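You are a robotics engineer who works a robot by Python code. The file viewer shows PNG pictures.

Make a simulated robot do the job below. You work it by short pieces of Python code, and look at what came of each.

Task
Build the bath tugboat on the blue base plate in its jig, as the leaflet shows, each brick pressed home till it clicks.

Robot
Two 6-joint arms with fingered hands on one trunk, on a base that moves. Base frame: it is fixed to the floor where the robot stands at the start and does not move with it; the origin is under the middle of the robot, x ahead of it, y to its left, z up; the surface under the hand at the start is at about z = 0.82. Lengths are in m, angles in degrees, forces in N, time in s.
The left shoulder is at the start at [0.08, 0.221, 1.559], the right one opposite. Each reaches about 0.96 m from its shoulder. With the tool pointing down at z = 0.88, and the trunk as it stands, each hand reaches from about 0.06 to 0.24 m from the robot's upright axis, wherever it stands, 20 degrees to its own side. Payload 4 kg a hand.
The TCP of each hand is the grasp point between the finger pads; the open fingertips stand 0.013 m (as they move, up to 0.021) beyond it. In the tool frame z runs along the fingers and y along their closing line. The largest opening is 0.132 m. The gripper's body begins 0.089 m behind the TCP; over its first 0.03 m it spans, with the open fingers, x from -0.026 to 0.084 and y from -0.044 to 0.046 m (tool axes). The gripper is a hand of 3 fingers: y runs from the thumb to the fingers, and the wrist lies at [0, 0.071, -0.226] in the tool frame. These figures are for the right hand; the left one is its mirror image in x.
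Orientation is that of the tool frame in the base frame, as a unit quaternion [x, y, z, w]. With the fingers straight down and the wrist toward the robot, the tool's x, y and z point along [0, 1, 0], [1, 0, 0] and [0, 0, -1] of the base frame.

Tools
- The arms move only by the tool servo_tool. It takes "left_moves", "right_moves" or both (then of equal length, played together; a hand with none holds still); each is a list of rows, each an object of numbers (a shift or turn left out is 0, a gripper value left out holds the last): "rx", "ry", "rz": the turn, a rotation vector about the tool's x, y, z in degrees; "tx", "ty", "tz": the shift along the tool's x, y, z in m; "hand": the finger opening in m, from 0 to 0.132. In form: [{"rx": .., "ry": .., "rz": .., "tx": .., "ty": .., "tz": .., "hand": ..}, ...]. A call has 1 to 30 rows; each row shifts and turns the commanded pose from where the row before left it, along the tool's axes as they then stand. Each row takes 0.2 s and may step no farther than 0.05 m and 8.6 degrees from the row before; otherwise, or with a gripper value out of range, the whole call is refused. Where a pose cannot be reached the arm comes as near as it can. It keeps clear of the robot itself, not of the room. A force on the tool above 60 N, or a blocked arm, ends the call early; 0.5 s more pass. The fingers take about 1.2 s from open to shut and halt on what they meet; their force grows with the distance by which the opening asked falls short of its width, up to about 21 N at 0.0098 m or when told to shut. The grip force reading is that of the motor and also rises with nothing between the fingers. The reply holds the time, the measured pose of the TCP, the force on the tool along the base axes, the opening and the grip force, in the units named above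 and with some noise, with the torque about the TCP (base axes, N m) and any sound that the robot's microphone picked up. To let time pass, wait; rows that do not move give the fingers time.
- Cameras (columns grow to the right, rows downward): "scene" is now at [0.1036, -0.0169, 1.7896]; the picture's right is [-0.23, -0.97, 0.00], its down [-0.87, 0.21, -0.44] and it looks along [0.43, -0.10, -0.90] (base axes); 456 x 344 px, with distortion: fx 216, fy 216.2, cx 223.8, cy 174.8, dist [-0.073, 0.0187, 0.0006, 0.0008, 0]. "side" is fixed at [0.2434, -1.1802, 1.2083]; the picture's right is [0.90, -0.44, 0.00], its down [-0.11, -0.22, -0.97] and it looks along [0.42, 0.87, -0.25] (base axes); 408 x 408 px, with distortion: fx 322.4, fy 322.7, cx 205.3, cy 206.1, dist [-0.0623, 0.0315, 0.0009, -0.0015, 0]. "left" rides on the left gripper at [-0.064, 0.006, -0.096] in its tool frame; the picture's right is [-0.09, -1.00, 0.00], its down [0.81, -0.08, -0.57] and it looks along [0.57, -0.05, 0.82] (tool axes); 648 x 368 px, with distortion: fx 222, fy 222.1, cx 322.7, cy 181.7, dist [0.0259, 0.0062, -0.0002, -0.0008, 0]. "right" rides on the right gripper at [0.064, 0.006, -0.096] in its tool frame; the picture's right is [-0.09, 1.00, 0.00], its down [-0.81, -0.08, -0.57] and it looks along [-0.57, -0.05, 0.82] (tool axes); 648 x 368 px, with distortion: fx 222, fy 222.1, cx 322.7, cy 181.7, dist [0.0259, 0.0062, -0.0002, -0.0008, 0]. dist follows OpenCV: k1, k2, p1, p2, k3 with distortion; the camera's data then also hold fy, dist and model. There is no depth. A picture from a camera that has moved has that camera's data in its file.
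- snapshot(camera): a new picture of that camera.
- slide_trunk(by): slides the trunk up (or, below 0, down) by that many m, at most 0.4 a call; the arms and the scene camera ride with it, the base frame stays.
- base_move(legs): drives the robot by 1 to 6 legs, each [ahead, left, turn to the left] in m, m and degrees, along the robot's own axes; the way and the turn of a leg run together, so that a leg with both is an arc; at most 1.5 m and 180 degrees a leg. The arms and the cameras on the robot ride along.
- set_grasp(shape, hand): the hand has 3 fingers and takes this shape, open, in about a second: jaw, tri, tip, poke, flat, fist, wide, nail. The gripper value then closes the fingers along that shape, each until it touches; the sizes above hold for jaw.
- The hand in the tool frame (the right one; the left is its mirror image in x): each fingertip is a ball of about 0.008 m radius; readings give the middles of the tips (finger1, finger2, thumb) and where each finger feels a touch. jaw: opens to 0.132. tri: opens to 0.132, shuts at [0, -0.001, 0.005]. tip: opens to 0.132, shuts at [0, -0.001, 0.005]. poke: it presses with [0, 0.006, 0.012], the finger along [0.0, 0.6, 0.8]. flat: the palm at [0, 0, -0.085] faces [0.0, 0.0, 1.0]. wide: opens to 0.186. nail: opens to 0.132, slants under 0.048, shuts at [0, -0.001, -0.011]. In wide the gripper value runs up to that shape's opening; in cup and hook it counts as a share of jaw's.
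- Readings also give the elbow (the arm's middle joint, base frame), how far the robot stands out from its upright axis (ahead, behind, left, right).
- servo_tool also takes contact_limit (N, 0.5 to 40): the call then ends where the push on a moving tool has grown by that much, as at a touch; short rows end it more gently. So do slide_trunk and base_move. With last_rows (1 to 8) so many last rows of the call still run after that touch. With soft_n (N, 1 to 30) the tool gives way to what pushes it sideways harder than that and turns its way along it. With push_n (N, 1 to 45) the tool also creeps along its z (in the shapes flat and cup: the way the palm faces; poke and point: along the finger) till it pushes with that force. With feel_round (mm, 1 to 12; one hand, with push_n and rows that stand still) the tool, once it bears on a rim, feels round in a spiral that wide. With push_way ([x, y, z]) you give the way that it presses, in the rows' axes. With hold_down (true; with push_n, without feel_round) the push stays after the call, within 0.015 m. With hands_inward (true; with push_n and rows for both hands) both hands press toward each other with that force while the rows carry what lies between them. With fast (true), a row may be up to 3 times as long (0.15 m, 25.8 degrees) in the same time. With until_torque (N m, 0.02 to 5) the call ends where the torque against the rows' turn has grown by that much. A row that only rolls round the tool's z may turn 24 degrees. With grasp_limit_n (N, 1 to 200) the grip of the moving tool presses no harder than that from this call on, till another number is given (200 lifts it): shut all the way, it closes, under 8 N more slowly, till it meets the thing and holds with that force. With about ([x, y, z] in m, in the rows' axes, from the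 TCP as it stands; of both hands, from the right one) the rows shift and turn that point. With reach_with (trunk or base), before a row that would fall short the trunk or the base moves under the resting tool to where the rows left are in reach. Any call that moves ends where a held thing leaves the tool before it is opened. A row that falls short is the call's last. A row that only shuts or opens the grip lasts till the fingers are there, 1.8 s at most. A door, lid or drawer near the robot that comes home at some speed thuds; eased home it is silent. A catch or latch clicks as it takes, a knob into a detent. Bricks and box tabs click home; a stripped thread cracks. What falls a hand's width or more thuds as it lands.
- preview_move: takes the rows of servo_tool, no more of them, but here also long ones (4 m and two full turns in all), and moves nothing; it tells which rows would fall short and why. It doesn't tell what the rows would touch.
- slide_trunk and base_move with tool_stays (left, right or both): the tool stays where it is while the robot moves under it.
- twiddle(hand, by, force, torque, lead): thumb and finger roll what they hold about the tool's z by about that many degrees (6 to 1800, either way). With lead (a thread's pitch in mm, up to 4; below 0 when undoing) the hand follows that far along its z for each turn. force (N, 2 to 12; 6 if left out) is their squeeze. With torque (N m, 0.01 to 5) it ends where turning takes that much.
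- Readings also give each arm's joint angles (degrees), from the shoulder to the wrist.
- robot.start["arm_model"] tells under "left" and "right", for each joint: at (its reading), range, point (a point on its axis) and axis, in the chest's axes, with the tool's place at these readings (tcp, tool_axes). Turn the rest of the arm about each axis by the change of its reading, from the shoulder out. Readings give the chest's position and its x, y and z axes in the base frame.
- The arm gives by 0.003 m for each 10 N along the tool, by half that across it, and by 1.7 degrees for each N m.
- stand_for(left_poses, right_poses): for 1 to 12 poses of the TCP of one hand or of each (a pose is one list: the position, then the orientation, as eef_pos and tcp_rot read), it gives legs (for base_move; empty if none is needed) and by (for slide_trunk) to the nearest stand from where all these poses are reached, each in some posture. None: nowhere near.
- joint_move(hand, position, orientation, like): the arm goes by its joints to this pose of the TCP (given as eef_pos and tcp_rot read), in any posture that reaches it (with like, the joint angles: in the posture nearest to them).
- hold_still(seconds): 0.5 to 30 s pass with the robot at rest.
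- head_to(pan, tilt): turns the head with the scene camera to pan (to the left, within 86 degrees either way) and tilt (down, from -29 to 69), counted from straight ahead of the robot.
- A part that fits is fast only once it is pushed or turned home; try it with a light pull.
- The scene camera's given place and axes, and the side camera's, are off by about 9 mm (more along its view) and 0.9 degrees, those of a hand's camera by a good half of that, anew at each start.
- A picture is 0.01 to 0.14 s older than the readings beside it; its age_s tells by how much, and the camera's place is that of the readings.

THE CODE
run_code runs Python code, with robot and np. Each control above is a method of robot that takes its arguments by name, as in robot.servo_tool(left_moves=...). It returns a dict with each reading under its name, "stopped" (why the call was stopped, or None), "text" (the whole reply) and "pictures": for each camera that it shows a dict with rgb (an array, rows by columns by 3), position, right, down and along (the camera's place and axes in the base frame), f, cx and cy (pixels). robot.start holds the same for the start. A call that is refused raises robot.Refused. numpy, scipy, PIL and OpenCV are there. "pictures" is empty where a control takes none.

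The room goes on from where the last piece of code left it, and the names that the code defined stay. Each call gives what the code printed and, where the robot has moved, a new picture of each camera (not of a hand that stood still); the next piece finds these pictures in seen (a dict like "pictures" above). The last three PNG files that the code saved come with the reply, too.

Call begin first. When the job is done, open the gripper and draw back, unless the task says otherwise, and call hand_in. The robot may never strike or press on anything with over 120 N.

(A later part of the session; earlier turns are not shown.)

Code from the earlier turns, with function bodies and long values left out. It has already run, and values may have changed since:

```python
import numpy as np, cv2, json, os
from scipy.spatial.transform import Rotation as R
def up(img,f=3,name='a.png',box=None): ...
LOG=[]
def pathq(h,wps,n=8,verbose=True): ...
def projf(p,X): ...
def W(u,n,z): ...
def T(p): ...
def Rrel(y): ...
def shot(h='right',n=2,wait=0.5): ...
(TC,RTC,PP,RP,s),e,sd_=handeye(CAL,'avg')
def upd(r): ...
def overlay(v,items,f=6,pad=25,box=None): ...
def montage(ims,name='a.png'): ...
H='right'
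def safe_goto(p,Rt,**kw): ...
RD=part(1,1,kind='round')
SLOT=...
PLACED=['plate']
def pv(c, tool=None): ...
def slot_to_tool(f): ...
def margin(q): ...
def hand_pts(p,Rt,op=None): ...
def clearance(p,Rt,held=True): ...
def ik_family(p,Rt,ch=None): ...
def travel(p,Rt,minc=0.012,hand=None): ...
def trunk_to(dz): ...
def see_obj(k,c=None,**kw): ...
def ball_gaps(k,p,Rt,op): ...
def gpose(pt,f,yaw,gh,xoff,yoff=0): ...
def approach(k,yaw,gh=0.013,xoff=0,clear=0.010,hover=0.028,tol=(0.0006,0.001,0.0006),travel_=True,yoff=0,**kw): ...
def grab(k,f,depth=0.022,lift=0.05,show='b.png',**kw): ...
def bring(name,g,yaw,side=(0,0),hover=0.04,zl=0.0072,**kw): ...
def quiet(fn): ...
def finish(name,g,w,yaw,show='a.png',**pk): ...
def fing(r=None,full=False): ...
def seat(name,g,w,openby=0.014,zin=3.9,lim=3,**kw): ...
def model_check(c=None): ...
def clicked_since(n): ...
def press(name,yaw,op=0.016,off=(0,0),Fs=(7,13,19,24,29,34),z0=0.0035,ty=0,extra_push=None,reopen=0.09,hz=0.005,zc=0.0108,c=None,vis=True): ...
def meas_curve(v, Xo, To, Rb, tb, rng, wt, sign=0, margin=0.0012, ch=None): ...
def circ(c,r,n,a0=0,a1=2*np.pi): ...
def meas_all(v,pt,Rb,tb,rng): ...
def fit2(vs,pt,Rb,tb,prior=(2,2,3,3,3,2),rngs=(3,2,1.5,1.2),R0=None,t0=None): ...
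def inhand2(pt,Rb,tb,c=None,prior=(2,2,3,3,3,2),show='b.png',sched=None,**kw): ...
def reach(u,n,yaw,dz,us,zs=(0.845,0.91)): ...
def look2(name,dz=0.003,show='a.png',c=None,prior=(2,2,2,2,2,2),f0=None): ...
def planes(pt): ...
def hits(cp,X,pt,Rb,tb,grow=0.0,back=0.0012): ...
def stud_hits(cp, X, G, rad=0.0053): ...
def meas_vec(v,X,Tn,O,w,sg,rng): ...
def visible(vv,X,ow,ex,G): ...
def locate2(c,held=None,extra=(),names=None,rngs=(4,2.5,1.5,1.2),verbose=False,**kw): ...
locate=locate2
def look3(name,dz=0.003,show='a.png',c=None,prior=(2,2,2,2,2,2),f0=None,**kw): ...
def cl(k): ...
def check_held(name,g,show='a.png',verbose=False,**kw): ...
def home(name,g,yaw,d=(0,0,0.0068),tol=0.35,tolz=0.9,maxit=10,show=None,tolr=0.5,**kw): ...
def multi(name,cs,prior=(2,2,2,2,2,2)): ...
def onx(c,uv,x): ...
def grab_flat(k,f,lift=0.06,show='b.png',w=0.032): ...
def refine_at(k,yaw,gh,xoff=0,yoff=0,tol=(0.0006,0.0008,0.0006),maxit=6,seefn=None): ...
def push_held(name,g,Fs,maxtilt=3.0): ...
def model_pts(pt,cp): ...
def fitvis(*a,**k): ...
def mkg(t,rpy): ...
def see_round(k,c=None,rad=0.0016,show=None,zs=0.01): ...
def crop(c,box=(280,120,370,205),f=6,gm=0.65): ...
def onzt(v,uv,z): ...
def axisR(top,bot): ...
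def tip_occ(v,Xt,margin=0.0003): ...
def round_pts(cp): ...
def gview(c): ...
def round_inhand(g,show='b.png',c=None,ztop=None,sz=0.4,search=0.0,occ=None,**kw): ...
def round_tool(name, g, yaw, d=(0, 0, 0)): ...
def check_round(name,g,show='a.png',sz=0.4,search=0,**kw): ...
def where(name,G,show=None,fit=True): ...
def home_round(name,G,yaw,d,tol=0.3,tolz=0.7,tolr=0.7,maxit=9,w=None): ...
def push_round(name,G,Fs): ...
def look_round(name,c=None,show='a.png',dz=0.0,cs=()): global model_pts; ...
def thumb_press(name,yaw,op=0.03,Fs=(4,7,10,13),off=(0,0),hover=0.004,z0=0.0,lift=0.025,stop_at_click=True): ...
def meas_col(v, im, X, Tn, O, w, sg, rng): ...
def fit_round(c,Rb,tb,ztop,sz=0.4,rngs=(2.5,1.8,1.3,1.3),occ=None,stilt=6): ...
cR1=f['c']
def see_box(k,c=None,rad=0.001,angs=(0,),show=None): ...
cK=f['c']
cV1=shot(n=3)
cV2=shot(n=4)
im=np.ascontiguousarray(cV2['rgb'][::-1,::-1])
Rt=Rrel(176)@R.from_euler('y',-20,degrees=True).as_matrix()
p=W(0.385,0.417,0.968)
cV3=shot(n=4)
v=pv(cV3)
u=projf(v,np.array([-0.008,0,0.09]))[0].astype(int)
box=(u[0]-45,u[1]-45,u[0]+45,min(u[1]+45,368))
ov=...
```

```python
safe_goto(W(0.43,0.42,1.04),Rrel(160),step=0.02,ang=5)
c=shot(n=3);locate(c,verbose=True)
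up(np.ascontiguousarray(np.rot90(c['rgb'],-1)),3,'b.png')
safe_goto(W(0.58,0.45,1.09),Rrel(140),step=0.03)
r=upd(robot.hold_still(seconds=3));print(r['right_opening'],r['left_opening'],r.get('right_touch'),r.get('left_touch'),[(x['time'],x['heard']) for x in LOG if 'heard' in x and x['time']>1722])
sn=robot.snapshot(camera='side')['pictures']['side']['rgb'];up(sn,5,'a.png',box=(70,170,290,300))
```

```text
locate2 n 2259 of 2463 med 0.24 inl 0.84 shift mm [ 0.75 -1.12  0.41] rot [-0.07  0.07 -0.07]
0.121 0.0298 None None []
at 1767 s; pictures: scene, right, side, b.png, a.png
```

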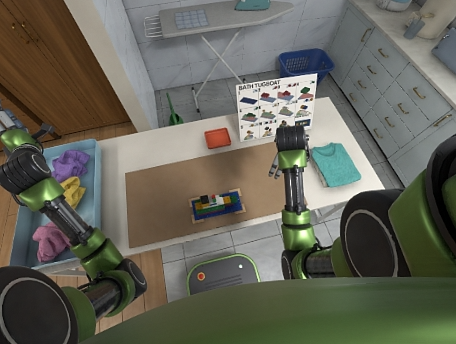

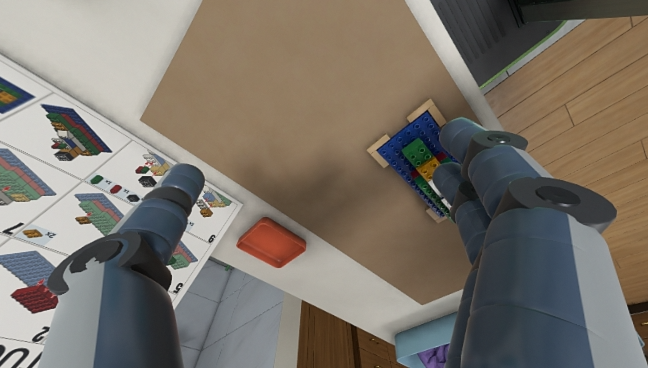

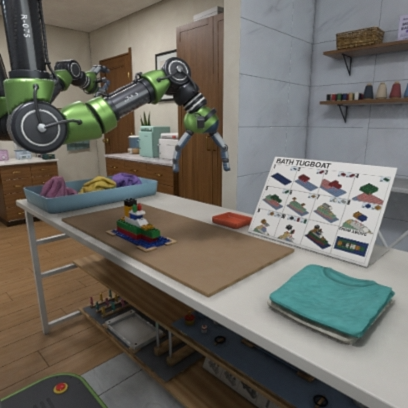

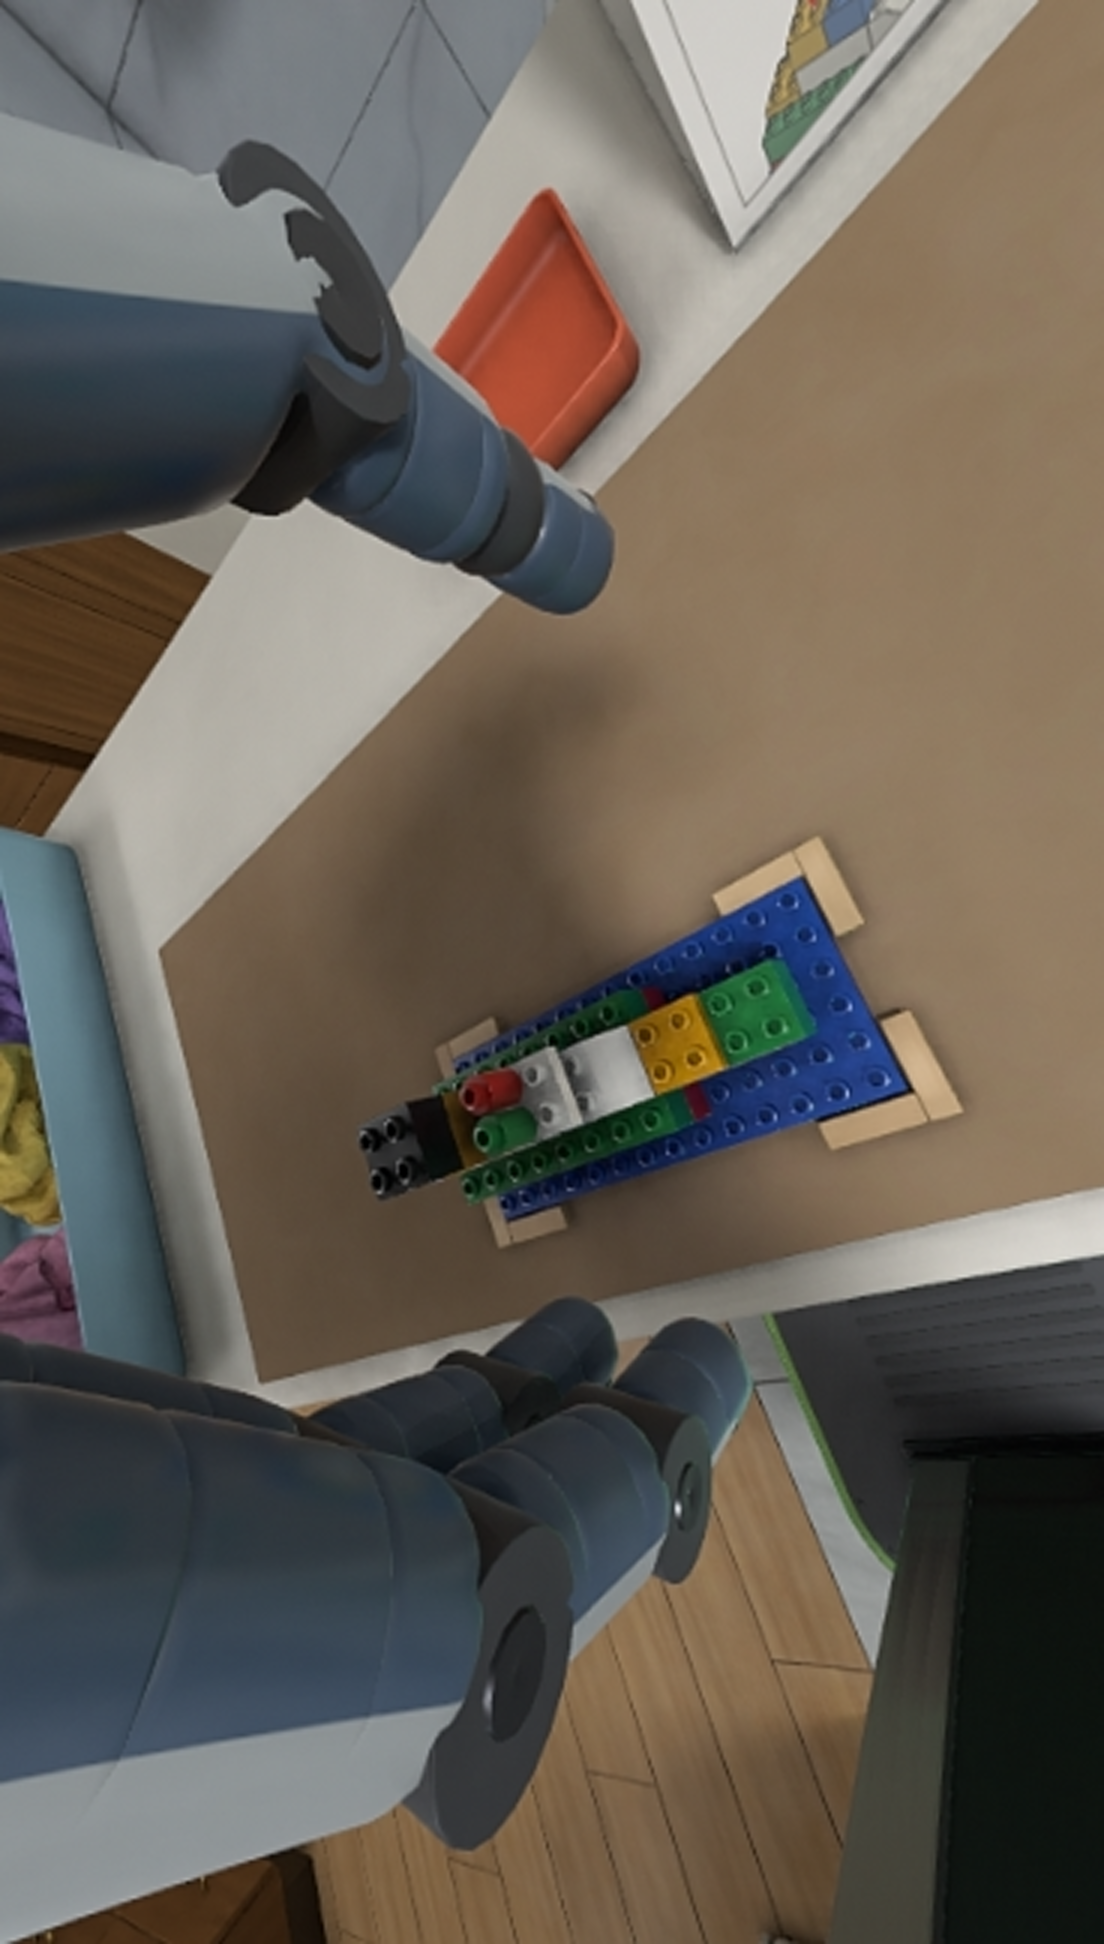

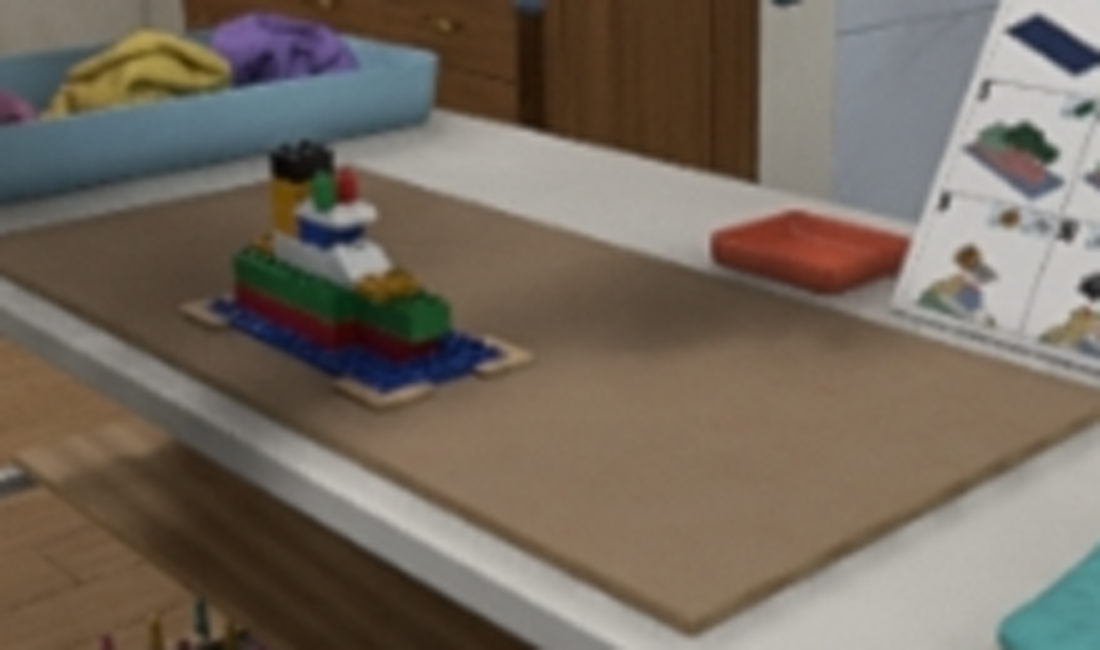

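Request:
hand_in()

```text
Handed in.
```

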